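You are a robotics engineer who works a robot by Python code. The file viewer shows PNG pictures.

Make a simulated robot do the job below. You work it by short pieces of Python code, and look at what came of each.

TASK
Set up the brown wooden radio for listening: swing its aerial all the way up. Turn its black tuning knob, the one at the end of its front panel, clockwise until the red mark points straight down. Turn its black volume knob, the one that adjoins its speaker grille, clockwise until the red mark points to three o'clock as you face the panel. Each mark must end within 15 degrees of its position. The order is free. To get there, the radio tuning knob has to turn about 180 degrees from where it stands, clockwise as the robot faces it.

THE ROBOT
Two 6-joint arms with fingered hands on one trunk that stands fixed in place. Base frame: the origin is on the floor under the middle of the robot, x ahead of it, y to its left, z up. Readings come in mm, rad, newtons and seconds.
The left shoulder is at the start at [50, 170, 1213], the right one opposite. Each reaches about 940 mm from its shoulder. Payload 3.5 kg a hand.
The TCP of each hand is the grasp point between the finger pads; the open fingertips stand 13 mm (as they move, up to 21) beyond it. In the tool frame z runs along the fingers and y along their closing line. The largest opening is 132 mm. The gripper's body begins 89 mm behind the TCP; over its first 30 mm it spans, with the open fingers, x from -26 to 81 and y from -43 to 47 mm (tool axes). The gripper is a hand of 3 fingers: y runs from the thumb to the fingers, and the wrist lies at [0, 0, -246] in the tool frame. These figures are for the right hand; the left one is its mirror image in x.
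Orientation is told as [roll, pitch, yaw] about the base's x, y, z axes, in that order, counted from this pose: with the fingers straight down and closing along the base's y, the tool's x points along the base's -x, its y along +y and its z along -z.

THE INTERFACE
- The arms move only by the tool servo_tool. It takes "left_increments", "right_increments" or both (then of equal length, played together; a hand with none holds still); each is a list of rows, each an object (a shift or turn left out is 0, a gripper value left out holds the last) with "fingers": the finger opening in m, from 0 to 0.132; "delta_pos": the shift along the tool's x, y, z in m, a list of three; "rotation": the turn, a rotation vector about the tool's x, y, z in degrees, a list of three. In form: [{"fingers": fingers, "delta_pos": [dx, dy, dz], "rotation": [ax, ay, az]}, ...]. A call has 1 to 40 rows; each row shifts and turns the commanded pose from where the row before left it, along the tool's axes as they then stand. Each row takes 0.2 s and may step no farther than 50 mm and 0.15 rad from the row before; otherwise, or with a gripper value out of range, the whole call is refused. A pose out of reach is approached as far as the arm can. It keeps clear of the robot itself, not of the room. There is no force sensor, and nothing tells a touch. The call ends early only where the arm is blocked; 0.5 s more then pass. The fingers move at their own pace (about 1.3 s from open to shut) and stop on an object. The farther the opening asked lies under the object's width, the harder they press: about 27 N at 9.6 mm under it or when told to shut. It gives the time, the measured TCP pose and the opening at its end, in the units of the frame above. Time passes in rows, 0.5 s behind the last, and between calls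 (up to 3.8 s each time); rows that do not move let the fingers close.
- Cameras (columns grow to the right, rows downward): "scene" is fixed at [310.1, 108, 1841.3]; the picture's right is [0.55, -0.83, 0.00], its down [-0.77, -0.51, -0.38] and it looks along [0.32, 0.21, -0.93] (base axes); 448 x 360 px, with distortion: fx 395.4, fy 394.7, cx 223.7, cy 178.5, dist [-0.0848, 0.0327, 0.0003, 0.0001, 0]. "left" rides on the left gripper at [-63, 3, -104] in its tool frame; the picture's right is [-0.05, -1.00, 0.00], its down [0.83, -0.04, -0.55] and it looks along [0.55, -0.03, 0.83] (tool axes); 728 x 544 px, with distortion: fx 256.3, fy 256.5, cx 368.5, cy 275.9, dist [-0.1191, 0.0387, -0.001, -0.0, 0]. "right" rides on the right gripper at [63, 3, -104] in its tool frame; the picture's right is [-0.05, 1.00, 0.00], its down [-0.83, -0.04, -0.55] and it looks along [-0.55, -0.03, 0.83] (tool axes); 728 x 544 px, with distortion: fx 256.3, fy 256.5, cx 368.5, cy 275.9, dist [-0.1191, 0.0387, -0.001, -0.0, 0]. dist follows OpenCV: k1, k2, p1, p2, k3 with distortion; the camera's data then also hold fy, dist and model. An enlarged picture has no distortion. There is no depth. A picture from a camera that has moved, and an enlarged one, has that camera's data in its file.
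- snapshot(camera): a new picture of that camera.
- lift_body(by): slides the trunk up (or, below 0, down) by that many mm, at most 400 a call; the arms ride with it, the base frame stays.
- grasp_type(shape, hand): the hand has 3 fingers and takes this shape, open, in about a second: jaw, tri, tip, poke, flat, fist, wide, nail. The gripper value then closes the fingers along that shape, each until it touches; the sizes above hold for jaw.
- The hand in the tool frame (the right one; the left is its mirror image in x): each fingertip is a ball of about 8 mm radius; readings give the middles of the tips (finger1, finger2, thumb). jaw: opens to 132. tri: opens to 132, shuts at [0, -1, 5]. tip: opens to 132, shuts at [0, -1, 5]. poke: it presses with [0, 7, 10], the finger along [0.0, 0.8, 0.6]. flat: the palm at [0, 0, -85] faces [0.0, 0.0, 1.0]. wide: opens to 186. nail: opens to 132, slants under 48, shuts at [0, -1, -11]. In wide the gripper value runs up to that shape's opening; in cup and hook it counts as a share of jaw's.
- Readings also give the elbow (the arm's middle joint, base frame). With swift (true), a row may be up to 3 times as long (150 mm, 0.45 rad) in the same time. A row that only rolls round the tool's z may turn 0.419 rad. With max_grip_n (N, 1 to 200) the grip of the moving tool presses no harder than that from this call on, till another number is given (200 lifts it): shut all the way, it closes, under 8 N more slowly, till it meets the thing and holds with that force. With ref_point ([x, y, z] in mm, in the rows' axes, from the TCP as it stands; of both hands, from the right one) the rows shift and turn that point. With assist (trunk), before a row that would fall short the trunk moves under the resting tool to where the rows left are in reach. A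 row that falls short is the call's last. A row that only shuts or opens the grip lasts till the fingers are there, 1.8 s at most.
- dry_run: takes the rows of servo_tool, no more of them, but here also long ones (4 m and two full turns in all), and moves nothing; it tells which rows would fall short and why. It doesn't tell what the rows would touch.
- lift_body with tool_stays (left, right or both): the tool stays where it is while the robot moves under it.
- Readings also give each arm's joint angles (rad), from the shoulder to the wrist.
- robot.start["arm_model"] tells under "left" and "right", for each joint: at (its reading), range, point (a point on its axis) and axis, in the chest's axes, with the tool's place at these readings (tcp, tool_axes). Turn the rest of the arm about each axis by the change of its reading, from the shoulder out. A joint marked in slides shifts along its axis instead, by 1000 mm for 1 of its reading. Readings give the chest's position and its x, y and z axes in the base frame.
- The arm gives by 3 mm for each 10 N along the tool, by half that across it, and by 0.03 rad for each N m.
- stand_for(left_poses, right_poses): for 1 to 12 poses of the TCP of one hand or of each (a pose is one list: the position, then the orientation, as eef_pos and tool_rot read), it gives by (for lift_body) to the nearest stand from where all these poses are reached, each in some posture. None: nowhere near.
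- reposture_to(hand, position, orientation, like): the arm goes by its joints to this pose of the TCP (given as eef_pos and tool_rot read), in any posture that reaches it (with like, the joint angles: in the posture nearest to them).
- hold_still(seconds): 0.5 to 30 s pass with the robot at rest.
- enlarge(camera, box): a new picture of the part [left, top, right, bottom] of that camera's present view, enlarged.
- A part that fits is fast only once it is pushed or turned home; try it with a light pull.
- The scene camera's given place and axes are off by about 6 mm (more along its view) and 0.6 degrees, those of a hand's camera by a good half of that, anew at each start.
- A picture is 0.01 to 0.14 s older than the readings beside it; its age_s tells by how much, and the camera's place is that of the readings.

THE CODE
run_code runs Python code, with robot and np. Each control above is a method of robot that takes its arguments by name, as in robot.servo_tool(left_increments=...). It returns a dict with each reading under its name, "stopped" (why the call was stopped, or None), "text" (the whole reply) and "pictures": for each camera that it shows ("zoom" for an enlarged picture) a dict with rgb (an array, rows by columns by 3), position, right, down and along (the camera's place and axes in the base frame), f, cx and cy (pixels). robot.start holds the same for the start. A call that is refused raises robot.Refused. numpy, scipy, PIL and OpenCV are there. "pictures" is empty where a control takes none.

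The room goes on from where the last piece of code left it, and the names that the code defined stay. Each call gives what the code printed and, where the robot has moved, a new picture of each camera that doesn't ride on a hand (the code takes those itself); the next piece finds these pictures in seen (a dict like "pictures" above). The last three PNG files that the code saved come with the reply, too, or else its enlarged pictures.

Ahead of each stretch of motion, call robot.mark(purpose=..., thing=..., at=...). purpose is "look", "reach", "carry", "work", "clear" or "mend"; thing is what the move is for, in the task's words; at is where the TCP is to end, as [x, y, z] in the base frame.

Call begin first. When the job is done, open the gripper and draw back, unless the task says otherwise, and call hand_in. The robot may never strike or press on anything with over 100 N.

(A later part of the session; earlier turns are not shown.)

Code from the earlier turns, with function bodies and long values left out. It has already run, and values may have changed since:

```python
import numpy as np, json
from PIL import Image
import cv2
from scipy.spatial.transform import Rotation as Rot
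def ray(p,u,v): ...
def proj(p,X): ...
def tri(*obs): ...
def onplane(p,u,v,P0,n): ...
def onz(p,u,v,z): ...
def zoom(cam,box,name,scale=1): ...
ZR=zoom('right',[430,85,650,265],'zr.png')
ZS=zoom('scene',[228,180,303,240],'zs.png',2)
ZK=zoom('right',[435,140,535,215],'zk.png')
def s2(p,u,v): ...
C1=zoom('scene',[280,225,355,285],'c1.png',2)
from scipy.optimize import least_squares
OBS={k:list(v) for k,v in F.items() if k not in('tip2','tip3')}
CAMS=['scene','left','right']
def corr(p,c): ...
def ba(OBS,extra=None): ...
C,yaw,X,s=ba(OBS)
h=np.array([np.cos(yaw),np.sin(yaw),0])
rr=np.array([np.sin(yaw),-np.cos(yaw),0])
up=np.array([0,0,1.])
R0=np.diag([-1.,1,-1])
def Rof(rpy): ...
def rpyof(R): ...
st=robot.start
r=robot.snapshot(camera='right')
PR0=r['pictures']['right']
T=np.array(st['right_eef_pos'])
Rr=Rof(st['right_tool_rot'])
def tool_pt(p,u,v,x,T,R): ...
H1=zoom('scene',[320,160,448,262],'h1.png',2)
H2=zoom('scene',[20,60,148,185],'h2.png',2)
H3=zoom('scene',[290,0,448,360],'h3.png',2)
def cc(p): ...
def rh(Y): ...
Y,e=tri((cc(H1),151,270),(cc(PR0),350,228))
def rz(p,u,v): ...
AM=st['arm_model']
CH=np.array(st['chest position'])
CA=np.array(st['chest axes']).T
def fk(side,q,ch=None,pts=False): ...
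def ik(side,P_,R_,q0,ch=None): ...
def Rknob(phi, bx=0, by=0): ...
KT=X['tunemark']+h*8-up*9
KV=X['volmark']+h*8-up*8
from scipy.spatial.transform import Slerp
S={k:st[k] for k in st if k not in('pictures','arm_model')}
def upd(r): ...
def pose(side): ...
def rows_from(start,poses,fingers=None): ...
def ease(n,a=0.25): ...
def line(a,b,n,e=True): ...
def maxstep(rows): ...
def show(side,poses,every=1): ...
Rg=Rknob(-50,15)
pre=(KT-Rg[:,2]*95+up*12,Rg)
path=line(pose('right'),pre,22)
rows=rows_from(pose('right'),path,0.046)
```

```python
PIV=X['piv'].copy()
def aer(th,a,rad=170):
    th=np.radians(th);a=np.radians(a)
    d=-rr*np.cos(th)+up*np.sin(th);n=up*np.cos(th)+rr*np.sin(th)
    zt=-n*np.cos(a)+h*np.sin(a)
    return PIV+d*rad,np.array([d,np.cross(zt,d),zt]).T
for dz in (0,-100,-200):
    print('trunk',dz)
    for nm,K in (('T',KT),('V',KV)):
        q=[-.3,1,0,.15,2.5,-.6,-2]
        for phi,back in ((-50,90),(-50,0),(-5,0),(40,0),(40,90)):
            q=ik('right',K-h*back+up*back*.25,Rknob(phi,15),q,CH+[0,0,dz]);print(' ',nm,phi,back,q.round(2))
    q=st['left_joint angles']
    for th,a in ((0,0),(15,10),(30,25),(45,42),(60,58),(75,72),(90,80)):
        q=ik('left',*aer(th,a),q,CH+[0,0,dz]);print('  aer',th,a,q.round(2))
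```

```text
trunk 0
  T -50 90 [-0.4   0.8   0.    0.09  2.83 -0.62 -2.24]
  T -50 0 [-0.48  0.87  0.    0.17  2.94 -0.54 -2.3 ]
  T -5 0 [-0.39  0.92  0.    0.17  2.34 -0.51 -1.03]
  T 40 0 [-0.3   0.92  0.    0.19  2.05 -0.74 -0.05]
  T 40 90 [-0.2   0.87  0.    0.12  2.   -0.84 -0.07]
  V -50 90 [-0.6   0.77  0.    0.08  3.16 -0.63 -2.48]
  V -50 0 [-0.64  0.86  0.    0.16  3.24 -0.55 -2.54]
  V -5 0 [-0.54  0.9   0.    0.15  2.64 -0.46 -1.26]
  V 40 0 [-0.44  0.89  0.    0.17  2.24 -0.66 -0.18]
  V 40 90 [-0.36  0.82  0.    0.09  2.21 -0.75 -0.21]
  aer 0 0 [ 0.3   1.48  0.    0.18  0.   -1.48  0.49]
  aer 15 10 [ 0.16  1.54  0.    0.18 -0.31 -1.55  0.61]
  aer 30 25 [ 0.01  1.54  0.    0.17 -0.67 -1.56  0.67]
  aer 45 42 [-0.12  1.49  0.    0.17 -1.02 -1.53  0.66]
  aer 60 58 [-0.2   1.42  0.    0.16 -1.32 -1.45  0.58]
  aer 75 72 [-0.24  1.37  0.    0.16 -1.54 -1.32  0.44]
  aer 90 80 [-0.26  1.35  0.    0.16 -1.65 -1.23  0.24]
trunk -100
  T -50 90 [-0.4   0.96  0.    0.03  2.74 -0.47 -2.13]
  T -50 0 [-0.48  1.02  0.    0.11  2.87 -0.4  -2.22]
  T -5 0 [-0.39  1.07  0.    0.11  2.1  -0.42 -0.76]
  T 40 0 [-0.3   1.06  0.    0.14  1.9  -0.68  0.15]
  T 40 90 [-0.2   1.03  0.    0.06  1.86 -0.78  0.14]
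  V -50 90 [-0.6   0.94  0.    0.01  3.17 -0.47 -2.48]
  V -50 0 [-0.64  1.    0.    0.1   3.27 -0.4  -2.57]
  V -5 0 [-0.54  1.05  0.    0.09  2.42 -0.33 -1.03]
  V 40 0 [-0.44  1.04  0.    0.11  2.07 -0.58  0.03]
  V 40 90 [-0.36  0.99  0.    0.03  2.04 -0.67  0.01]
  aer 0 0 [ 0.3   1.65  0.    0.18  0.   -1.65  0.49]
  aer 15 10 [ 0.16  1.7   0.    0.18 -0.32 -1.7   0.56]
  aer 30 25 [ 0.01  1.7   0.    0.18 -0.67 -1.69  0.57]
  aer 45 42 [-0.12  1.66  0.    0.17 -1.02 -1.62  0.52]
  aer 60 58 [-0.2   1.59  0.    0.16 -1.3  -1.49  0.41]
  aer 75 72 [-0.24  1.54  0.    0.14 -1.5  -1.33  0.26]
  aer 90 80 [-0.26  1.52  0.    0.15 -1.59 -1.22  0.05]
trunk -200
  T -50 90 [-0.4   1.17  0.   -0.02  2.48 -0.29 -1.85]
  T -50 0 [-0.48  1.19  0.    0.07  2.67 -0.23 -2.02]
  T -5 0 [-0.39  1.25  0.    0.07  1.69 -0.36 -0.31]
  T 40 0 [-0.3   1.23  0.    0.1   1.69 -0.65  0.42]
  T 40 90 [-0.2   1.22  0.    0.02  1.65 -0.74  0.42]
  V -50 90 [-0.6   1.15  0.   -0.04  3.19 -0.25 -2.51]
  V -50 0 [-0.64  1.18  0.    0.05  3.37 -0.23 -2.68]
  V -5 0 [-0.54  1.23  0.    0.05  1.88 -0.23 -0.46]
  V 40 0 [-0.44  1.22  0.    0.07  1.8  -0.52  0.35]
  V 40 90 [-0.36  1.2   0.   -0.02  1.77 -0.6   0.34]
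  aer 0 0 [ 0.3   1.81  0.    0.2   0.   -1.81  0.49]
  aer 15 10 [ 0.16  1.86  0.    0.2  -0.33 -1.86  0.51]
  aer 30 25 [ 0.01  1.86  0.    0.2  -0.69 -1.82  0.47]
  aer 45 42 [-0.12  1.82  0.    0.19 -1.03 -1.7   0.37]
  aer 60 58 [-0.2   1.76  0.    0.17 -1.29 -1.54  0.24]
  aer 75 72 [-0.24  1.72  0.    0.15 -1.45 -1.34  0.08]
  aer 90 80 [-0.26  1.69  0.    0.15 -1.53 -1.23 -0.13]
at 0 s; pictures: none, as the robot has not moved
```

```python
BX,BY=16,3
for nm,K in (('T',KT),('V',KV)):
    q=[-.4,.9,0,.15,-.2,.6,.8]
    for phi in (-58,-55,-10,30,33,35):
        q=ik('right',K,Rknob(phi,BX,BY),q);print(nm,phi,q.round(2))
W1=(KT-140*h+90*up-22*rr,Rknob(-57,BX+4,BY+6))
qW=ik('right',*W1,[-.4,.9,0,.15,-.2,.6,.8]);print(qW,W1[0])
q0=np.array(S['right_joint angles'])
for t in np.linspace(0,1,11):
    p,R=fk('right',q0+(qW-q0)*t);print(round(t,1),'tcp',rh(p).round(),'wrist',rh(p-246*R[:,2]).round(),'thumb',rh(p-75*R[:,1]).round(),'fing',rh(p+75*R[:,1]).round())
```

```text
T -58 [-0.48  0.88  0.    0.17 -0.19  0.5   0.69]
T -55 [-0.48  0.89  0.    0.17 -0.23  0.49  0.77]
T -10 [-0.38  0.93  0.    0.17 -0.91  0.51  2.12]
T 30 [-0.3   0.93  0.    0.19 -1.14  0.74  2.95]
T 33 [-0.29  0.93  0.    0.2  -1.14  0.76  3.  ]
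T 35 [-0.29  0.93  0.    0.2  -1.14  0.77  3.03]
V -58 [-0.64  0.87  0.    0.15  0.13  0.52  0.44]
V -55 [-0.64  0.87  0.    0.15  0.1   0.5   0.51]
V -10 [-0.53  0.91  0.    0.15 -0.62  0.44  1.89]
V 30 [-0.43  0.9   0.    0.17 -0.96  0.66  2.83]
V 33 [-0.43  0.9   0.    0.17 -0.96  0.68  2.88]
V 35 [-0.43  0.9   0.    0.17 -0.97  0.69  2.92]
[-0.422  0.906  0.    -0.01  -0.404  0.369  0.873] [541.046  88.429 882.148]
0.0 tcp [ 293. -200. 1208.] wrist [ 293. -200. 1454.] thumb [ 346. -253. 1208.] fing [ 240. -147. 1208.]
0.1 tcp [ 312. -169. 1144.] wrist [ 289. -192. 1388.] thumb [ 353. -232. 1142.] fing [ 272. -106. 1146.]
0.2 tcp [ 327. -145. 1086.] wrist [ 281. -192. 1323.] thumb [ 355. -214. 1078.] fing [ 299.  -76. 1094.]
0.3 tcp [ 336. -128. 1035.] wrist [ 270. -197. 1262.] thumb [ 353. -199. 1018.] fing [ 320.  -56. 1052.]
0.4 tcp [ 339. -116.  992.] wrist [ 257. -209. 1203.] thumb [ 346. -185.  963.] fing [ 333.  -46. 1020.]
0.5 tcp [ 335. -109.  955.] wrist [ 241. -227. 1149.] thumb [ 333. -172.  916.] fing [337. -45. 995.]
0.6 tcp [ 322. -107.  926.] wrist [ 224. -250. 1100.] thumb [ 314. -161.  876.] fing [331. -52. 977.]
0.7 tcp [ 302. -110.  905.] wrist [ 205. -278. 1056.] thumb [ 286. -154.  846.] fing [317. -66. 964.]
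0.8 tcp [ 273. -118.  890.] wrist [ 186. -309. 1018.] thumb [ 250. -150.  827.] fing [296. -86. 954.]
0.9 tcp [ 238. -132.  883.] wrist [ 166. -344.  986.] thumb [ 206. -153.  818.] fing [ 270. -112.  947.]
1.0 tcp [ 197. -153.  882.] wrist [ 147. -381.  959.] thumb [ 155. -164.  821.] fing [ 239. -141.  943.]
at 0 s; pictures: none, as the robot has not moved
```

```python
W1=(KT-105*h+75*up-16*rr,Rknob(-58,16,9))
qW=ik('right',*W1,[-.4,.9,0,.15,-.2,.6,.8]);print(qW,W1[0])
assert qW[3]>0.01
robot.mark(purpose='reach',thing='black tuning knob',at=KT.round(1).tolist())
r=upd(robot.reposture_to(hand='right',position=W1[0].tolist(),orientation=rpyof(W1[1]).tolist(),like=qW.tolist()))
print(r['text'])
def snap(cam,name):
    p=robot.snapshot(camera=cam)['pictures'][cam];p['cam']=cam;Image.fromarray(p['rgb']).save(name);return p
A1=snap('right','a1.png')
```

```text
[-0.403  0.911  0.     0.032 -0.544  0.429  0.976] [570.005 108.981 867.148]
time_s: 4.1
left_eef_pos: [432.0, 513.6, 1207.3]
left_tool_rot: [0.0, 0.001, -0.001]
left_width: 131.8
left_shape: jaw
left_fingertips: [[-12.2, 74.3, 4.7], [11.7, 74.1, 4.3], [0.4, -75.3, 3.9]]
left_joint angles: [0.731, 2.011, 0.0, 0.147, 0.0, -2.011, 0.84]
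left_elbow: [365.4, 453.1, 1411.6]
right_eef_pos: [569.6, 109.1, 866.1]
right_tool_rot: [1.252, 0.51, -1.101]
right_width: 132.1
right_shape: jaw
right_fingertips: [[12.5, 74.0, 5.1], [-12.3, 73.9, 4.9], [-0.6, -74.7, 3.7]]
right_joint angles: [-0.401, 0.908, 0.0, 0.031, -0.543, 0.436, 0.97]
right_elbow: [305.7, -63.0, 994.0]
trunk travel left (down, up): [-698.0, 12.0]
chest position: [0.9, 0.2, 1211.7]
chest axes: [[1.0, 0.0, -0.0006], [0.0, 1.0, -0.0006], [0.0006, 0.0006, 1.0]]
at 4 s; pictures: scene, a1.png
```

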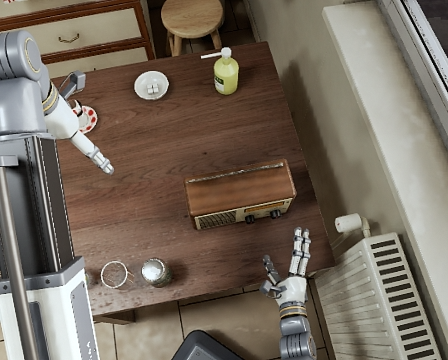

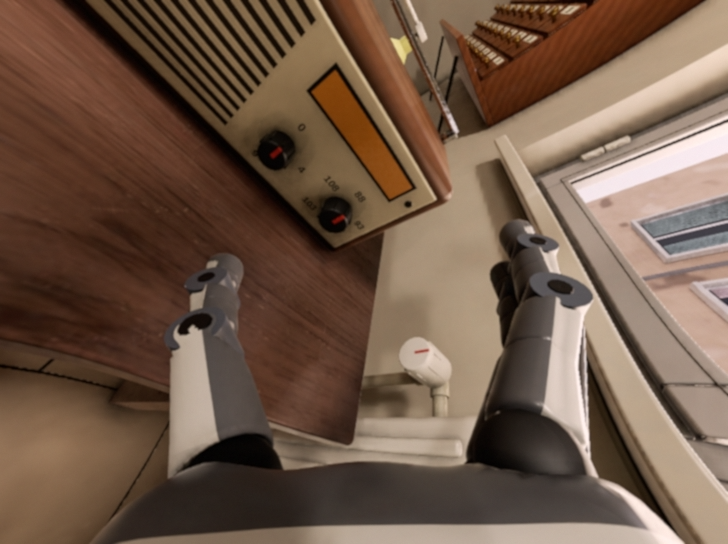

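```python
def zm(cam,box,name,scale=1):
    p=zoom(cam,box,name,scale);p['cam']=cam;return p
A1a=zm('right',[300,150,460,270],'a1a.png')
A1b=zm('right',[220,55,380,175],'a1b.png')
A1c=zm('right',[270,330,430,450],'a1c.png')
```

```text
at 4 s; pictures: a1a.png, a1b.png, a1c.png
```

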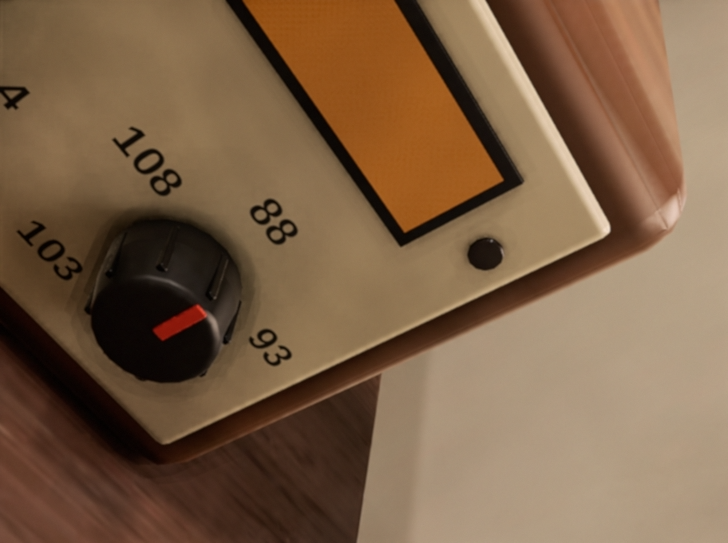

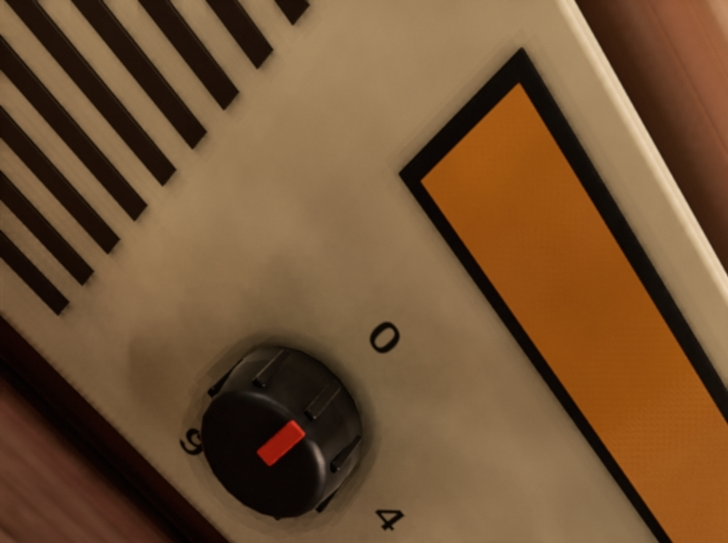

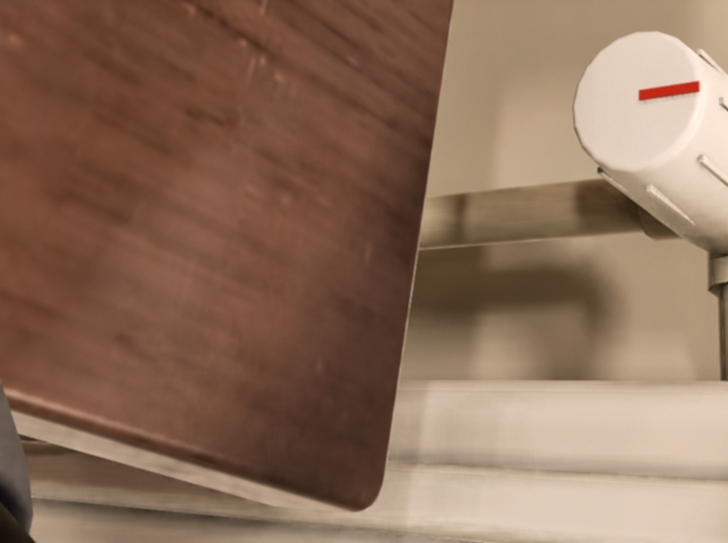

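```python
def add(p,**kw):
    for k,(u,v) in kw.items(): OBS.setdefault(k.lstrip('_'),[]).append((p,u,v))
add(A1a,tunemark=(180,322.5),led=(485,253),dialTR=(523,181),dialBR=(402,246),_88=(274,222),panTR=(609,231),panBR=(164,444))
add(A1b,volmark=(281,443),dialTL=(523,47),dialBL=(399,174),_0=(385,337))
add(A1c,tcorner=(371,503),scr1=(263,8),scr2=(260,68))
add(A1,piv=(455,134))
OBS['tcorner'].pop()
del OBS['scr2']
OBS['scr2']=[s2(C1,298,232),(A1c,260,72)]
C,yaw,X,s=ba(OBS)
def setframe():
    global h,rr
    h=np.array([np.cos(yaw),np.sin(yaw),0]);rr=np.array([np.sin(yaw),-np.cos(yaw),0])
setframe()
def report():
    for k in X: print(k,X[k].round(1),rh(X[k]).round(1),[np.round(np.linalg.norm(proj(cc(p),X[k])-[u,v])*np.linalg.norm(X[k]-p['position'])/p['f'],1).item() for p,u,v in OBS[k]])
report()
def fitcircle(p,pts,P0):
    Y=np.array([rh(onplane(cc(p),u,v,P0,h)) for u,v in pts])[:,[0,2]]
    s=least_squares(lambda c:np.linalg.norm(Y-c[:2],axis=1)-c[2],[*Y.mean(0),14]);return s.x,s.fun
print(fitcircle(A1a,[(91,320),(100,347),(125,372),(160,382),(195,376),(216,352),(214,318),(190,290),(150,275),(110,285)],X['tunemark']))
print(fitcircle(A1b,[(202,430),(210,465),(240,500),(280,517),(312,508),(324,475),(305,428),(270,398),(235,392),(210,405)],X['volmark']))
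```

```text
cost 21.488409740473564 158 yaw 44.984849529145045
scene [ 1.31  -1.161  4.928  0.105 -0.356  0.021]
left [ 3.106 -0.061 -0.226 -0.049  0.047  0.345]
right [-0.311 -0.1   -3.3    0.233  0.35   0.078]
tunemark [646.1 163.6 808.7] [216.9 -21.7 808.7] [0.4, 0.1, 0.0]
volmark [595.3 214.5 807.7] [145.  -21.6 807.7] [0.2, 0.1, 0.0]
led [680.1 158.1 861.4] [244.8  -1.6 861.4] [0.2, 0.3, 0.1]
dialTR [672.9 165.3 875.3] [234.6  -1.5 875.3] [0.2, 0.1, 0.1]
dialBR [672.8 165.2 847.8] [234.7  -1.7 847.8] [0.3, 0.1, 0.2]
dialTL [598.3 239.8 875.4] [129.2  -1.6 875.4] [0.7, 0.2, 0.1]
dialBL [598.2 239.8 847.7] [129.2  -1.7 847.7] [0.2, 0.1, 0.1]
0 [609.3 228.9 827. ] [144.7  -1.6 827. ] [0.1, 0.1, 0.0]
88 [660.3 177.8 828.5] [216.9  -1.6 828.5] [0.2, 0.1, 0.1]
panTL [508.2 332.3 883.9] [  0.1   0.  883.9] [0.3, 0.8]
panTR [687.5 153.  883.9] [253.7   0.1 883.9] [0.2, 0.2, 0.2]
panBR [687.5 152.8 765.3] [253.9  -0.  765.3] [1.1, 0.4, 0.1]
panBL [508.1 332.3 765.4] [  0.    0.  765.4] [0.4, 2.4]
tip [566.1 395.  916.2] [ -3.3  85.3 916.2] [0.7, 0.8, 0.2]
piv [739.5 221.4 915.2] [242.1  85.2 915.2] [1.0, 2.3, 1.5]
tcorner [635.  -39.4 749.9] [ 352.7 -173.   749.9] [0.9, 0.5, 0.2]
scr1 [649.4  72.  749.8] [284.  -84.1 749.8] [2.5, 0.2, 0.2, 0.9]
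knot1 [524.2 386.6 750. ] [-27.   49.7 750. ] [0.1, 0.2]
knot2 [720.6 453.  749.8] [ 64.9 235.6 749.8] [0.2, 0.2]
can [347.  345.4 863.1] [-123.1 -104.8  863.1] [0.0, 0.0]
glass [282.9 423.4 847.1] [-223.6  -94.9  847.1] [0.1, 0.1]
scr2 [640.3  59.1 750.3] [286.7 -99.7 750.3] [0.7, 0.7]
(array([215.939, 802.634,  13.288]), array([-0.206, -0.041,  0.461,  0.032, -0.164, -0.301,  0.05 ,  0.258,
        0.216, -0.304]))
(array([144.797, 802.634,  11.3  ]), array([-0.097,  0.007, -0.049,  0.068,  0.08 , -0.079, -0.138,  0.15 ,
        0.023,  0.034]))
at 4 s; pictures: none, as the robot has not moved
```

```python
def W(r_,h_,z_): return np.array([X['panBL'][0],X['panBL'][1],0])+rr*r_+h*h_+up*z_
def projN(p,Y):
    d=Y-p['position'];x=d@p['right']/(d@p['along']);y=d@p['down']/(d@p['along'])
    if 'dist' in p and p['dist'] is not None:
        k1,k2,p1,p2,k3=p['dist']; r2=x*x+y*y; s=1+k1*r2+k2*r2*r2
        x,y=x*s+2*p1*x*y+p2*(r2+2*x*x),y*s+p1*(r2+2*y*y)+2*p2*x*y
    return p['cx']+p['f']*x,p['cy']+p.get('fy',p['f'])*y
def rect(p,r0,z0,h0,half=25,k=8):
    g=(np.arange(2*half*k+1)-half*k)/k
    a,b=np.meshgrid(g,-g)
    Y=W(r0,h0,z0)+a[...,None]*rr+b[...,None]*up
    u,v=projN(cc(p),Y)
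    return cv2.remap(p['rgb'],u.astype(np.float32),v.astype(np.float32),cv2.INTER_CUBIC)
def markang(im,k=8):
    f=im.astype(float);m=(f[...,0]>1.9*f[...,1])&(f[...,0]>1.9*f[...,2])&(f[...,0]>90)
    n,lab,stt,cen=cv2.connectedComponentsWithStats(m.astype(np.uint8))
    if n<2: return None
    c0=im.shape[0]//2
    cand=[i for i in range(1,n) if np.hypot(*(cen[i]-c0))<14*k]
    if not cand: return None
    i=max(cand,key=lambda i:stt[i,4]);ys,xs=np.nonzero(lab==i)
    Q=np.c_[xs-c0,c0-ys]/k;c=Q.mean(0);w,V=np.linalg.eigh(np.cov(Q.T));d=V[:,1]*np.sign(V[:,1]@c)
    return dict(c=c.round(2),axis=round(np.degrees(np.arctan2(*d))%360,1),radial=round(np.degrees(np.arctan2(*c))%360,1),len=round(np.sqrt(12*w[1]),1))
def deco(im,rad,k=8):
    im=np.clip((im/255.)**.6*255,0,255).astype(np.uint8).copy();c=im.shape[0]//2
    cv2.circle(im,(c,c),int(rad*k),(0,255,0),1);cv2.drawMarker(im,(c,c),(0,255,255),cv2.MARKER_CROSS,20,1);return im
a=rect(A1a,216.9,802.6,-21.5);b=rect(A1b,144.8,802.6,-21.5)
print(markang(a),markang(b))
a2=rect(ZS,216.9,802.6,-21.5);b2=rect(ZS,144.8,802.6,-21.5)
print(markang(a2),markang(b2))
Image.fromarray(np.vstack([np.hstack([deco(b,11.3),deco(a,13)]),np.hstack([deco(b2,11.3),deco(a2,13)])])).save('rect.png')
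```

```text
{'c': array([-0.  ,  5.99]), 'axis': np.float64(359.8), 'radial': np.float64(360.0), 'len': np.float64(12.4)} {'c': array([0.12, 4.98]), 'axis': np.float64(359.9), 'radial': np.float64(1.4), 'len': np.float64(10.9)}
{'c': array([-0.23,  7.08]), 'axis': np.float64(358.9), 'radial': np.float64(358.1), 'len': np.float64(13.7)} {'c': array([0.03, 6.11]), 'axis': np.float64(359.4), 'radial': np.float64(0.3), 'len': np.float64(12.2)}
at 4 s; pictures: rect.png
```

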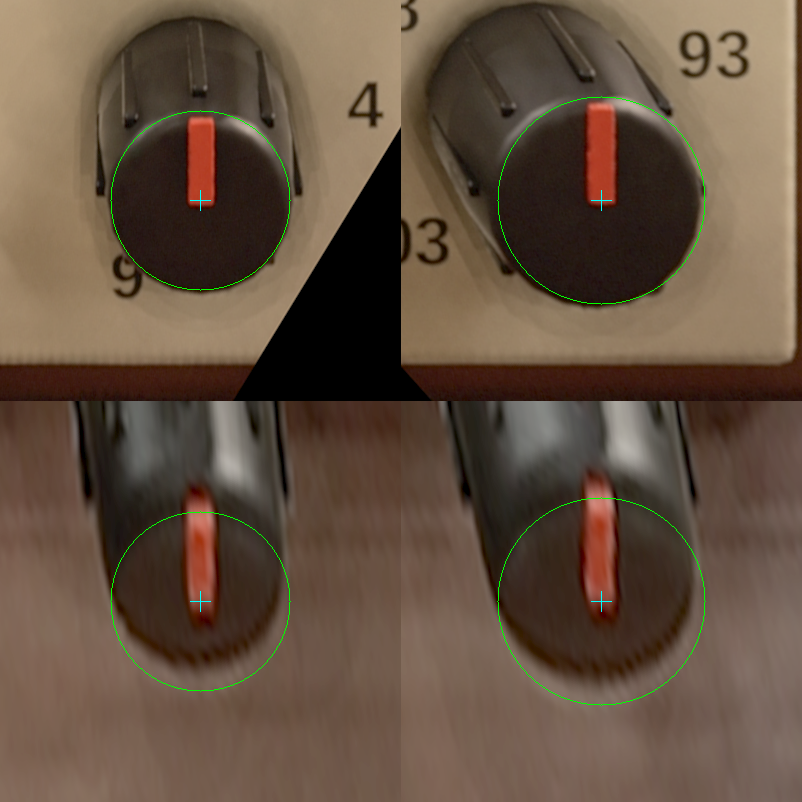

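```python
def go(side,poses,fingers=None,**kw):
    rows=rows_from(pose(side),poses,fingers)
    r=upd(robot.servo_tool(**{side+'_increments':rows},**kw))
    p,R=pose(side)
    print('stopped',r['stopped'],'t',r['time_s'],'rh',rh(p).round(1),'err',(p-poses[-1][0]).round(1),np.degrees(Rot.from_matrix(R@poses[-1][1].T).as_rotvec()).round(2))
    print(' width',r[side+'_width'],r[side+'_fingertips'],r[side+'_joint angles'])
    return r
TUN=np.array([216.9,802.6]);VOL=np.array([144.8,802.6])
def kpose(K,phi,bx,by,hh,yk=1.0,dz=0):
    R=Rknob(phi,bx,by);return W(K[0],hh,K[1]+dz)-R@np.array([0,yk,4.5]),R
W2=kpose(TUN,-59,14,6,-50,dz=20)
path=line(pose('right'),W2,6)
print(maxstep(rows_from(pose('right'),path)))
r=go('right',path,0.042)
A2=snap('right','a2.png')
A2s=zm('scene',[235,195,335,275],'a2s.png',2)
```

```text
(np.float64(15.06108100050057), np.float64(0.012573297918901917))
stopped None t 5.8 rh [214.6 -54.8 823. ] err [-1.1  0.5  0.3] [-0.06  0.48  0.09]
 width 49.1 [[11.1, 29.6, 5.8], [-12.1, 30.0, 6.0], [-0.1, -37.4, 3.4]] [-0.422, 0.89, 0.0, 0.112, -0.435, 0.496, 0.873]
at 6 s; pictures: scene, a2.png, a2s.png
```

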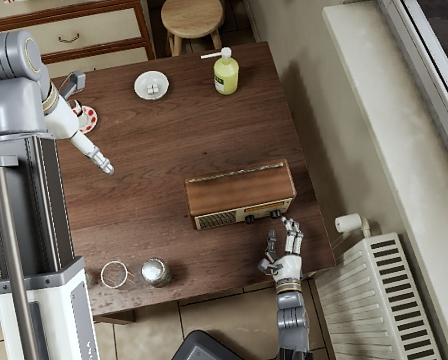

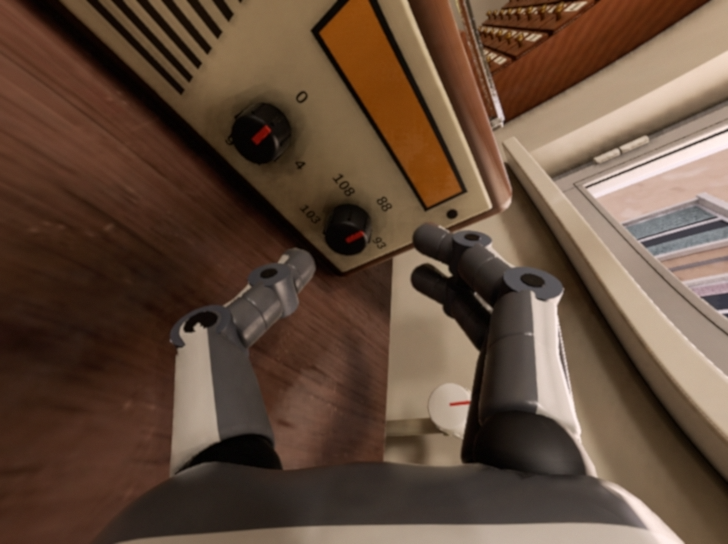

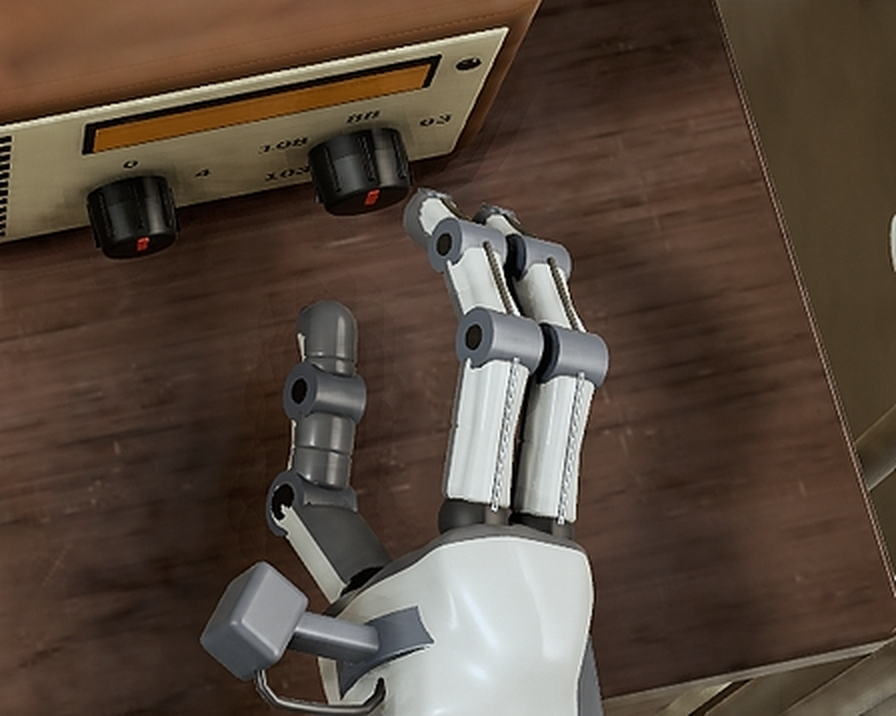

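```python
A3=snap('right','a3.png')
A3a=zm('right',[290,160,490,310],'a3a.png')
A3b=zm('right',[200,0,400,190],'a3b.png')
print(robot.dry_run(right_increments=[{'delta_pos':[0,0,0]}])['text'])
Tp,Rt=pose('right')
for n,(a,b) in dict(th_d=((299,390),(268,272)),th_m=((283,497),(200,321)),f_d=((444,244),(469,237)),f_m=((473,336),(532,280))).items():
    Y,e=tri((cc(A2s),(a[0]-.5)/2,(a[1]-.5)/2),(cc(A2),*b));print(n,(Rt.T@(Y-Tp)).round(1),rh(Y).round(1),e)
for t in S['right_fingertips']: print(proj(cc(A3),Tp+Rt@np.array(t)),proj(cc(A3a),Tp+Rt@np.array(t)),proj(cc(A2s),Tp+Rt@np.array(t))*2)
```

```text
every row is in reach
right fingertips at the last pose, as now bent (base frame): [[635.0, 145.0, 853.0], [645.0, 126.0, 842.0], [611.0, 154.0, 793.0]]
th_d [ 10.2 -39.8 -16.8] [182.5 -72.9 798.2] [0.2, 0.2]
th_m [ 10.  -54.3 -45.7] [ 170.7 -102.4  792.2] [0.1, 0.1]
f_d [ 18.   44.4 -10.2] [221.4 -55.4 871.4] [0.4, 0.4]
f_m [ 19.3  52.7 -43.8] [219.6 -86.6 886.5] [0.1, 0.1]
[425.648 237.914] [483.679 288.011] [423.904 221.436]
[423.282 277.943] [474.877 427.863] [488.114 236.517]
[290.647 267.022] [ 10.739 389.671] [324.386 332.816]
at 6 s; pictures: scene, a3.png, a3a.png, a3b.png
```

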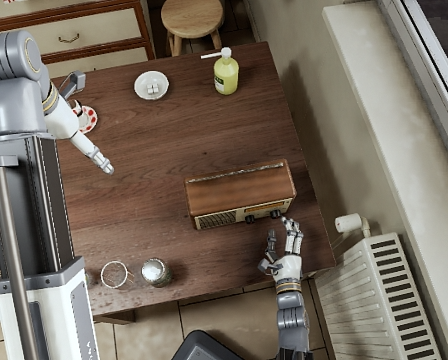

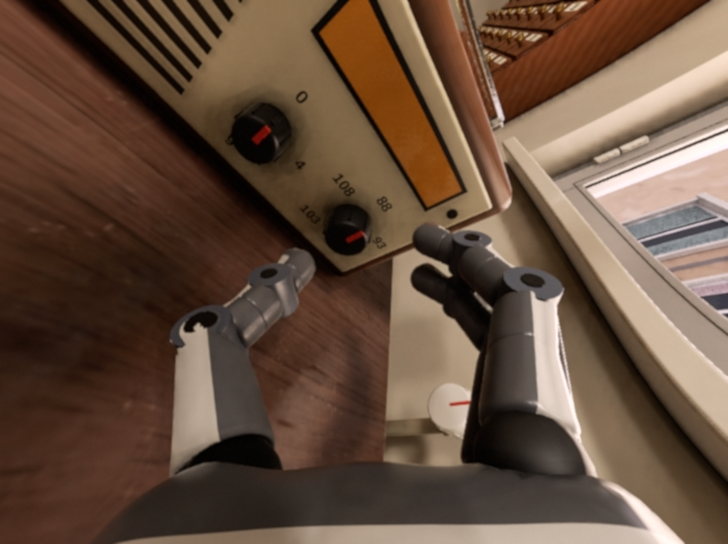

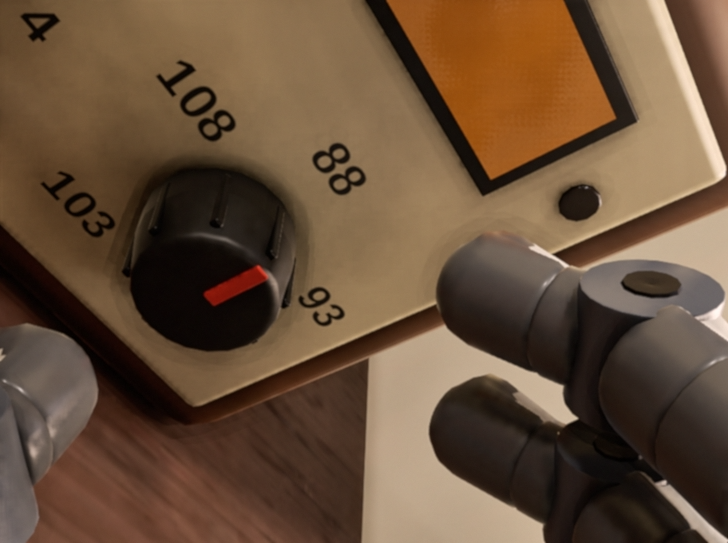

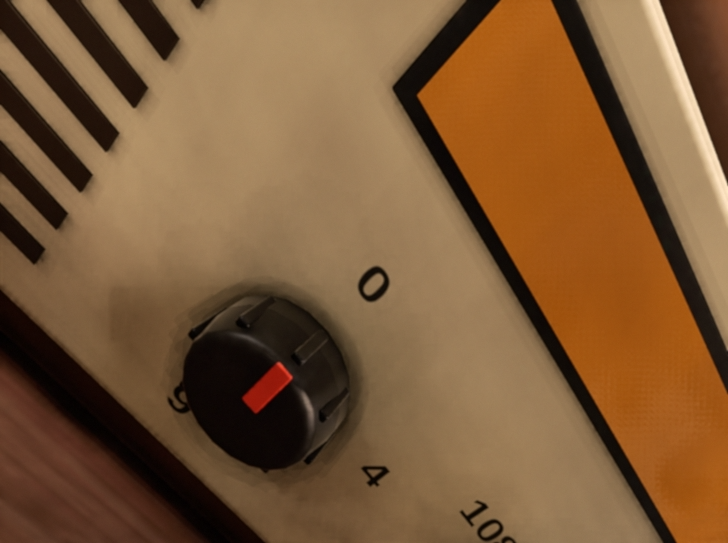

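```python
add(A3a,tunemark=(235,286),led=(580,202),dialBR=(484,195),dialTR=(637,121),_88=(339,169),panBR=(194,405),panTR=(725,175))
add(A3b,volmark=(267,387),_0=(373,284),dialBL=(393,88))
C,yaw,X,s=ba(OBS);setframe();report()
TUN=np.array([rh(X['tunemark'])[0],X['tunemark'][2]-6.0]);VOL=np.array([rh(X['volmark'])[0],X['volmark'][2]-5.0]);HF=rh(X['tunemark'])[1]
print(TUN,VOL,HF)
a=rect(A3a,*TUN,HF+.7);b=rect(A3b,*VOL,HF+.7)
Image.fromarray(np.hstack([deco(b,11.3),deco(a,13)])).save('rect.png')
def low(p,R):
    out=[]
    for c,ax in (((0,-54.3,-45.7),11),((-12,52.7,-43.8),11)):
        out.append((p+R@np.array(c))[2]-ax*abs(R[2,0])-9.5*np.sqrt(1-R[2,0]**2)-X['scr1'][2])
    return np.round(out,1)
def balls(p,R): return [round(rh(p+R@np.array(t))[1],1) for t in ((12,20,6),(-12,20,6),(0,-22,3.7))]
q=S['right_joint angles']
for phi,bx,by in ((-59,14,6),(-56,13,7),(-56,14,7),(31,14,6),(34,13,1),(34,14,3),(36,12,0),(34,13,4)):
    pp=kpose(TUN,phi,bx,by,-15.5);q=ik('right',*pp,q);print(phi,bx,by,q.round(2),low(*pp),balls(*pp))
```

```text
cost 33.45771542589695 178 yaw 44.87453779644151
scene [-0.187 -0.145 -0.227  0.104 -0.49   0.138]
left [ 0.679  4.297 -1.441 -0.179  0.02   0.449]
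right [-1.419 -1.99  -8.968  0.297  0.546  0.303]
tunemark [641.3 165.5 812.3] [217.1 -21.6 812.3] [0.3, 0.2, 0.1, 0.1]
volmark [590.5 216.3 811.7] [145.3 -21.8 811.7] [0.2, 0.1, 0.3, 0.3]
led [675.3 159.7 865.2] [245.2  -1.6 865.2] [0.2, 0.5, 0.2, 0.2]
dialTR [668.3 166.9 878.8] [235.1  -1.5 878.8] [0.2, 0.2, 0.2, 0.1]
dialBR [668.2 166.8 851.5] [235.1  -1.7 851.5] [0.3, 0.1, 0.1, 0.1]
dialTL [593.7 241.7 878.9] [129.5  -1.6 878.9] [0.6, 0.1, 0.1]
dialBL [593.7 241.6 851.4] [129.6  -1.7 851.4] [0.2, 0.3, 0.3, 0.4]
0 [604.7 230.7 830.8] [145.1  -1.6 830.8] [0.1, 0.3, 0.1, 0.2]
88 [655.6 179.6 832.3] [217.2  -1.6 832.3] [0.2, 0.1, 0.2, 0.1]
panTL [503.6 334.6 887.7] [  0.1   0.1 887.7] [0.1, 0.4]
panTR [682.7 154.7 887.7] [254.    0.1 887.7] [0.3, 0.6, 0.2, 0.2]
panBR [682.7 154.7 769. ] [254.    0.1 769. ] [1.2, 0.4, 0.0, 0.5]
panBL [503.5 334.6 769.1] [  0.    0.  769.1] [0.4, 3.6]
tip [561.7 397.2 920.8] [ -3.2  85.4 920.8] [1.0, 0.8, 0.3]
piv [735.  222.8 919. ] [242.6  85.2 919. ] [0.8, 2.1, 1.4]
tcorner [629.6 -37.4 753.8] [ 352.7 -173.1  753.8] [0.8, 0.4, 0.2]
scr1 [644.2  74.  753.6] [284.1 -84.2 753.6] [2.6, 0.2, 0.2, 0.8]
knot1 [519.6 388.7 754.1] [-27.   49.6 754.1] [0.3, 0.4]
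knot2 [716.3 455.6 754. ] [ 64.5 236.2 754. ] [0.4, 0.4]
can [342.5 347.6 866.9] [-122.7 -104.9  866.9] [0.1, 0.1]
glass [278.5 425.8 851. ] [-223.3  -95.1  851. ] [0.1, 0.1]
scr2 [635.1  61.3 754.2] [286.6 -99.6 754.2] [0.5, 0.5]
[217.137 806.298] [145.292 806.688] -21.641653614432762
-59 14 6 [-0.46  0.9   0.    0.15 -0.35  0.48  0.8 ] [ 2.9 87.1] [np.float64(-9.2), np.float64(-15.0), np.float64(-18.7)]
-56 13 7 [-0.44  0.9   0.    0.15 -0.48  0.48  0.96] [ 5.  85.4] [np.float64(-9.1), np.float64(-14.4), np.float64(-19.1)]
-56 14 7 [-0.45  0.91  0.    0.14 -0.44  0.46  0.93] [ 5.5 85.9] [np.float64(-8.9), np.float64(-14.7), np.float64(-19.0)]
31 14 6 [-0.28  0.92  0.    0.18 -1.1   0.82  2.93] [74.9  8.6] [np.float64(-9.2), np.float64(-15.0), np.float64(-18.7)]
34 13 1 [-0.31  0.91  0.    0.17 -1.02  0.73  2.93] [78.1  8. ] [np.float64(-11.0), np.float64(-16.4), np.float64(-16.7)]
34 14 3 [-0.29  0.92  0.    0.18 -1.07  0.77  2.97] [78.   7.6] [np.float64(-10.2), np.float64(-16.0), np.float64(-17.5)]
36 12 0 [-0.32  0.91  0.    0.17 -0.97  0.72  2.93] [79.1  6.4] [np.float64(-11.5), np.float64(-16.5), np.float64(-16.3)]
34 13 4 [-0.29  0.91  0.    0.18 -1.05  0.8   2.94] [76.8  6.4] [np.float64(-10.0), np.float64(-15.4), np.float64(-17.9)]
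at 6 s; pictures: rect.png
```

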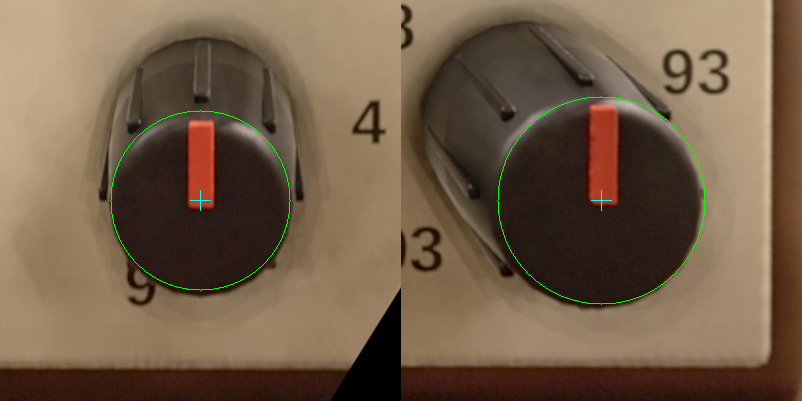

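```python
print(A2['position'],A3['position'],A3a['position'],Tp+Rt@np.array([63,3,-104]),A2['along'],A3['along'])
for t in [[635.0, 145.0, 853.0], [645.0, 126.0, 842.0], [611.0, 154.0, 793.0]]: print(Rt.T@(np.array(t)-Tp))
def crop(p,u0,v0,w=60,k=8):
    return cv2.resize(p['rgb'][v0:v0+w,u0:u0+w],None,fx=k,fy=k,interpolation=cv2.INTER_CUBIC)
g=lambda im:np.clip((im/255.)**.7*255,0,255).astype(np.uint8)
Image.fromarray(g(np.hstack([crop(PR0,195,240),crop(A1,485,210,60),crop(A1,475,250,60)]))).save('tips.png')
A3c=zm('right',[255,205,475,320],'a3c.png',2)
```

```text
[516.1 129.1 880.2] [516.1 129.1 880.2] [516.1 129.1 880.2] [513.975 129.271 879.416] [ 0.874  0.064 -0.481] [ 0.874  0.064 -0.481]
[11.329 30.637  6.265]
[-12.773  31.488   5.659]
[ -1.248 -33.383   5.734]
at 6 s; pictures: tips.png, a3c.png
```

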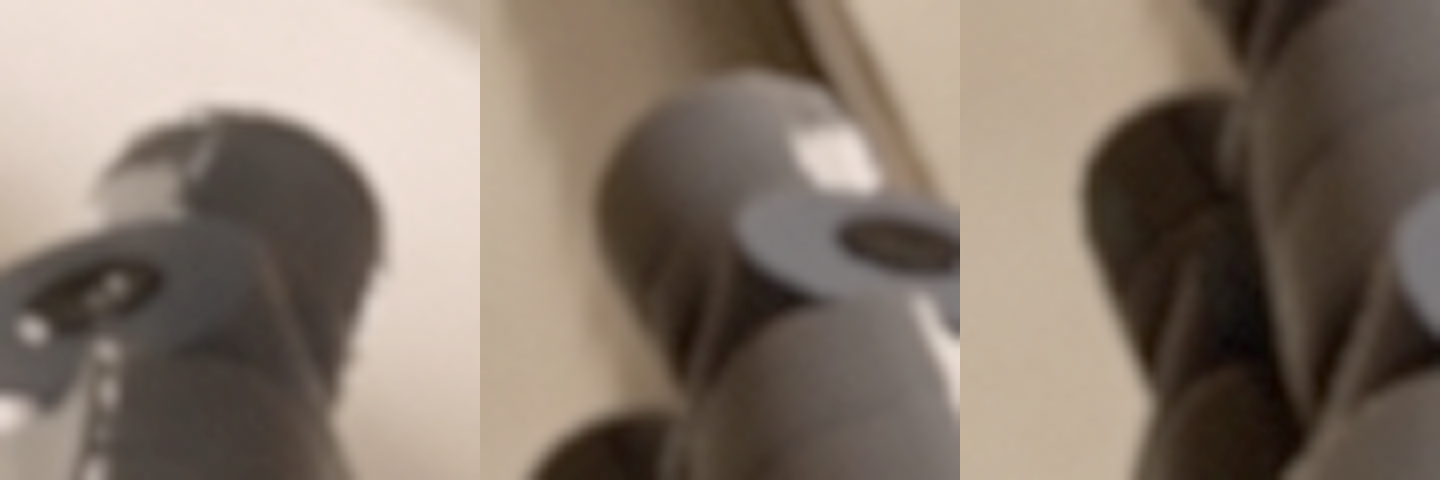

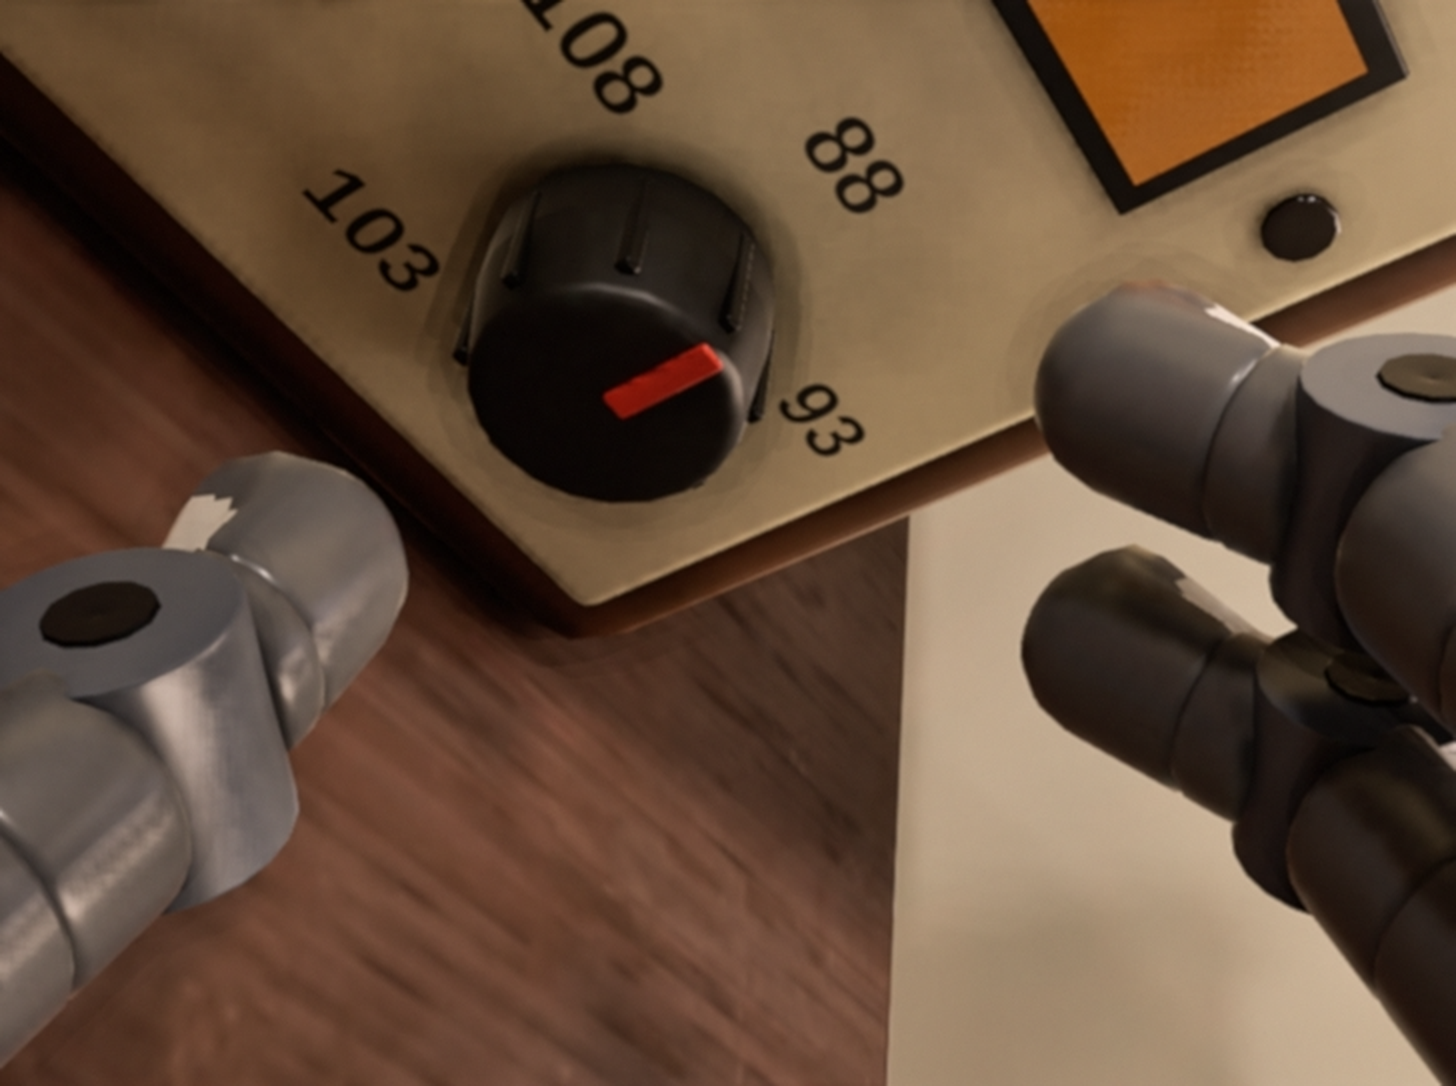

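```python
views=[(PR0,np.array([577.8,-11,1208.6]),Rof([0,0,0])),(A1,np.array([569.6,109.1,866.1]),Rof([1.252,.51,-1.101])),(A2,Tp,Rt)]
for p,T_,R_ in views: print(R_.T@(p['position']-T_),R_.T@p['right'],R_.T@p['along'])
print(ZR['position'],ZK['position'],A1a['position'],A1['position'])
```

```text
[  63.9    1.5 -102.1] [-0.052  0.999  0.   ] [-0.553 -0.029  0.833]
[  62.738    4.205 -104.146] [-0.051  0.999  0.   ] [-0.555 -0.028  0.832]
[  62.365    4.669 -102.596] [-0.053  0.999  0.001] [-0.554 -0.03   0.832]
[ 513.9   -9.5 1310.7] [ 513.9   -9.5 1310.7] [465.9  97.8 928.7] [465.9  97.8 928.7]
at 6 s; pictures: none, as the robot has not moved
```

```python
def vkey(p): return (p['cam'],)+tuple(np.round(p['position'],1))
MOUNT={'right':dict(position=np.array([63,3,-104.]),right=np.array([-.052,.9986,0]),down=np.array([-.8314,-.0432,-.554]),along=np.array([-.5532,-.029,.8326])),
       'left':dict(position=np.array([-63,3,-104.]),right=np.array([-.052,-.9986,0]),down=np.array([.8314,-.0432,-.554]),along=np.array([.5532,-.029,.8326]))}
def mounted(p): q=dict(p);q.update(MOUNT[p['cam']]);return q
def cp(u0,v0,pts,off=0): return [(u0+(u-off+.5)/8-.5,v0+(v+.5)/8-.5) for u,v in pts]
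def h2(pts): return [((u-.5)/2,(v-.5)/2) for u,v in pts]
SIL=[(PR0,(0,-74.8,3.9),cp(195,240,[(230,108),(290,120),(345,158),(378,210),(384,250)]),.3),
 (A1,(12.2,74,5),cp(485,210,[(598,215),(606,170),(635,125),(680,92),(610,270)],480),.3),
 (A1,(-12.1,74,5),cp(475,250,[(1085,200),(1092,160),(1120,122),(1165,98),(1093,250)],960),.3),
 (A3c,(11.6,30,5.6),h2([(1035,400),(1045,358),(1075,318),(1050,450),(1085,485)]),.8),
 (A3c,(-12.2,30.3,5.6),h2([(1022,650),(1032,610),(1060,575),(1035,695),(1065,725)]),.8)]
OBS['cap_thd']=[s2(A2s,299,390),(A2,268,272)];OBS['cap_thm']=[s2(A2s,283,497),(A2,200,321)]
OBS['cap_fd']=[s2(A2s,444,244),(A2,469,237)];OBS['cap_fm']=[s2(A2s,473,336),(A2,532,280)]
DV={}
def cc(p):
    q=corr(p,C[p['cam']]);q['position']=q['position']+DV.get(vkey(p),0);return q
LOOSE={'tcorner','knot1','knot2','piv','tip','can','glass','scr1','scr2','panBL','panBR','panTL','panTR'}
def ba2():
    global C,yaw,X,DV
    names=list(OBS);vs=sorted({vkey(p) for k in OBS for p,_,_ in OBS[k] if p['cam']!='scene'})
    x0=np.concatenate([np.zeros(18),[np.radians(45),8.],np.zeros(3*len(vs)),np.zeros(3*len(SIL))]+[tri(*OBS[k])[0] for k in names])
    o1=20+3*len(vs);o2=o1+3*len(SIL)
    def unpack(x):
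        return {c:x[6*i:6*i+6] for i,c in enumerate(CAMS)},x[18],{v:x[20+3*i:23+3*i] for i,v in enumerate(vs)},{k:x[o2+3*i:o2+3+3*i] for i,k in enumerate(names)}
    def res(x):
        C,yaw,D,X=unpack(x);r=[]
        r+=list(C['scene']/[4,4,6,.4,.4,.4])+list(C['left']/[2,2,3,.22,.22,.22])+list(C['right']/[2,2,3,.22,.22,.22])+list(x[20:o1]/1.1)+[(x[19]-8)/.4]
        cache={}
        for k in names:
            for p,u,v in OBS[k]:
                if id(p) not in cache:
                    q=corr(p,C[p['cam']]);q['position']=q['position']+D.get(vkey(p),0);cache[id(p)]=q
                q=cache[id(p)];dist=np.linalg.norm(X[k]-q['position'])
                sig=max(1.2,(0.7 if k in LOOSE else 0.25)*p['f']/dist)
                r+=list((proj(q,X[k])-[u,v])/sig)
        for i,(p,c,pts,sg) in enumerate(SIL):
            q=corr(mounted(p),C[p['cam']]);dc=x[o1+3*i:o1+3*i+3];r+=list(dc/sg)
            for u,v in pts:
                o,d=ray(q,u,v);r.append((np.linalg.norm(np.cross(np.array(c)+dc-o,d))-x[19])/.3)
        h=np.array([np.cos(yaw),np.sin(yaw),0]);rr=np.array([np.sin(yaw),-np.cos(yaw),0])
        def same(ks,ax,s=.3):
            for k in ks[1:]: r.append((X[k]-X[ks[0]])@ax/s)
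        same(['panTL','panTR'],up);same(['panBL','panBR'],up);same(['panTL','panBL'],rr);same(['panTR','panBR'],rr)
        same(['panTL','panTR','panBL','panBR'],h);same(['dialTL','dialTR','dialBL','dialBR'],h);same(['0','88'],h)
        same(['dialTL','dialTR'],up);same(['dialBL','dialBR'],up);same(['dialTL','dialBL'],rr);same(['dialTR','dialBR'],rr)
        same(['tcorner','scr1','scr2','knot1','knot2'],up,1);same(['tip','piv'],h,1)
        return np.array(r)
    s=least_squares(res,x0,loss='soft_l1',max_nfev=40)
    C,yaw,DV,X=unpack(s.x);setframe()
    print('cost',round(s.cost,1),len(s.fun),'yaw',np.degrees(yaw),'ball',s.x[19])
    for c in C:print(c,C[c])
    for v in DV:print(v[0],np.array(v[1:]),DV[v])
ba2();report()
TUN=np.array([rh(X['tunemark'])[0],X['tunemark'][2]-6.0]);VOL=np.array([rh(X['volmark'])[0],X['volmark'][2]-5.2]);HF=rh(X['tunemark'])[1]
print('TCP from camera',A2['position']+DV[vkey(A2)]-Rt@MOUNT['right']['position'],'reading',Tp,'commanded',W2[0])
```

```text
cost 26.8 247 yaw 45.10068499600436 ball 7.991683908911264
scene [ 0.216 -1.496  4.144  0.081 -0.327 -0.095]
left [ 2.279  0.613 -0.099 -0.057  0.122  0.259]
right [-0.26  -0.485 -3.927  0.155  0.343 -0.043]
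left [ 494.3  517.3 1310.4] [-0.117 -0.508  0.11 ]
right [465.9  97.8 928.7] [ 0.312  0.234 -0.027]
right [ 513.9   -9.5 1310.7] [0.03  0.302 0.72 ]
right [516.1 129.1 880.2] [-0.359 -0.124 -0.749]
tunemark [646.1 163.9 808.7] [217.  -21.6 808.7] [0.3, 0.2, 0.1, 0.1]
volmark [594.9 214.7 808. ] [145.  -21.7 808. ] [0.2, 0.2, 0.1, 0.2]
led [680.  158.4 861.7] [244.9  -1.6 861.7] [0.2, 0.3, 0.2, 0.1]
dialTR [672.8 165.7 875.3] [234.8  -1.4 875.3] [0.2, 0.2, 0.2, 0.2]
dialBR [672.8 165.5 848. ] [234.9  -1.6 848. ] [0.4, 0.1, 0.1, 0.1]
dialTL [598.  240.1 875.5] [129.2  -1.5 875.5] [0.7, 0.1, 0.1]
dialBL [597.9 240.  847.9] [129.3  -1.7 847.9] [0.2, 0.1, 0.1, 0.1]
0 [609.1 229.1 827.1] [144.8  -1.5 827.1] [0.1, 0.1, 0.1, 0.0]
88 [660.2 178.2 828.6] [217.   -1.5 828.6] [0.1, 0.1, 0.1, 0.0]
panTL [507.6 332.4 884.1] [  0.1   0.  884.1] [0.3, 0.6]
panTR [687.5 153.3 884.2] [253.9   0.1 884.2] [0.1, 0.2, 0.4, 0.4]
panBR [687.5 153.1 765.4] [254.1  -0.1 765.4] [1.2, 0.6, 0.1, 0.5]
panBL [507.6 332.4 765.5] [  0.    0.  765.5] [0.4, 2.2]
tip [565.5 395.3 916.5] [ -3.3  85.4 916.5] [0.7, 0.6, 0.2]
piv [739.4 221.9 915.2] [242.2  85.3 915.2] [1.0, 2.3, 1.6]
tcorner [635.4 -39.6 749.8] [ 353.1 -173.3  749.8] [0.8, 0.5, 0.2]
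scr1 [649.6  72.1 749.8] [284.4 -84.2 749.8] [2.5, 0.2, 0.2, 0.9]
knot1 [523.6 386.7 749.9] [-26.9  49.7 749.9] [0.1, 0.1]
knot2 [720.1 453.5 749.8] [ 65.1 235.7 749.8] [0.1, 0.1]
can [346.3 345.2 863.3] [-123.2 -104.8  863.3] [0.0, 0.0]
glass [282.2 423.1 847.3] [-223.6  -94.9  847.3] [0.1, 0.1]
scr2 [640.5  59.1 750.3] [287.1 -99.8 750.3] [0.7, 0.7]
cap_thd [585.8 151.9 796.5] [182.9 -72.6 796.5] [0.2, 0.1]
cap_thm [556.9 139.4 788.9] [ 171.2 -101.9  788.9] [0.0, 0.0]
cap_fd [625.5 136.9 871. ] [221.5 -55.3 871. ] [0.5, 0.3]
cap_fm [602.1 116.  886.2] [219.8 -86.6 886.2] [0.0, 0.0]
TCP from camera [622.766 141.504 823.035] reading [621.  141.8 823. ] commanded [622.055 141.302 822.713]
at 6 s; pictures: none, as the robot has not moved
```

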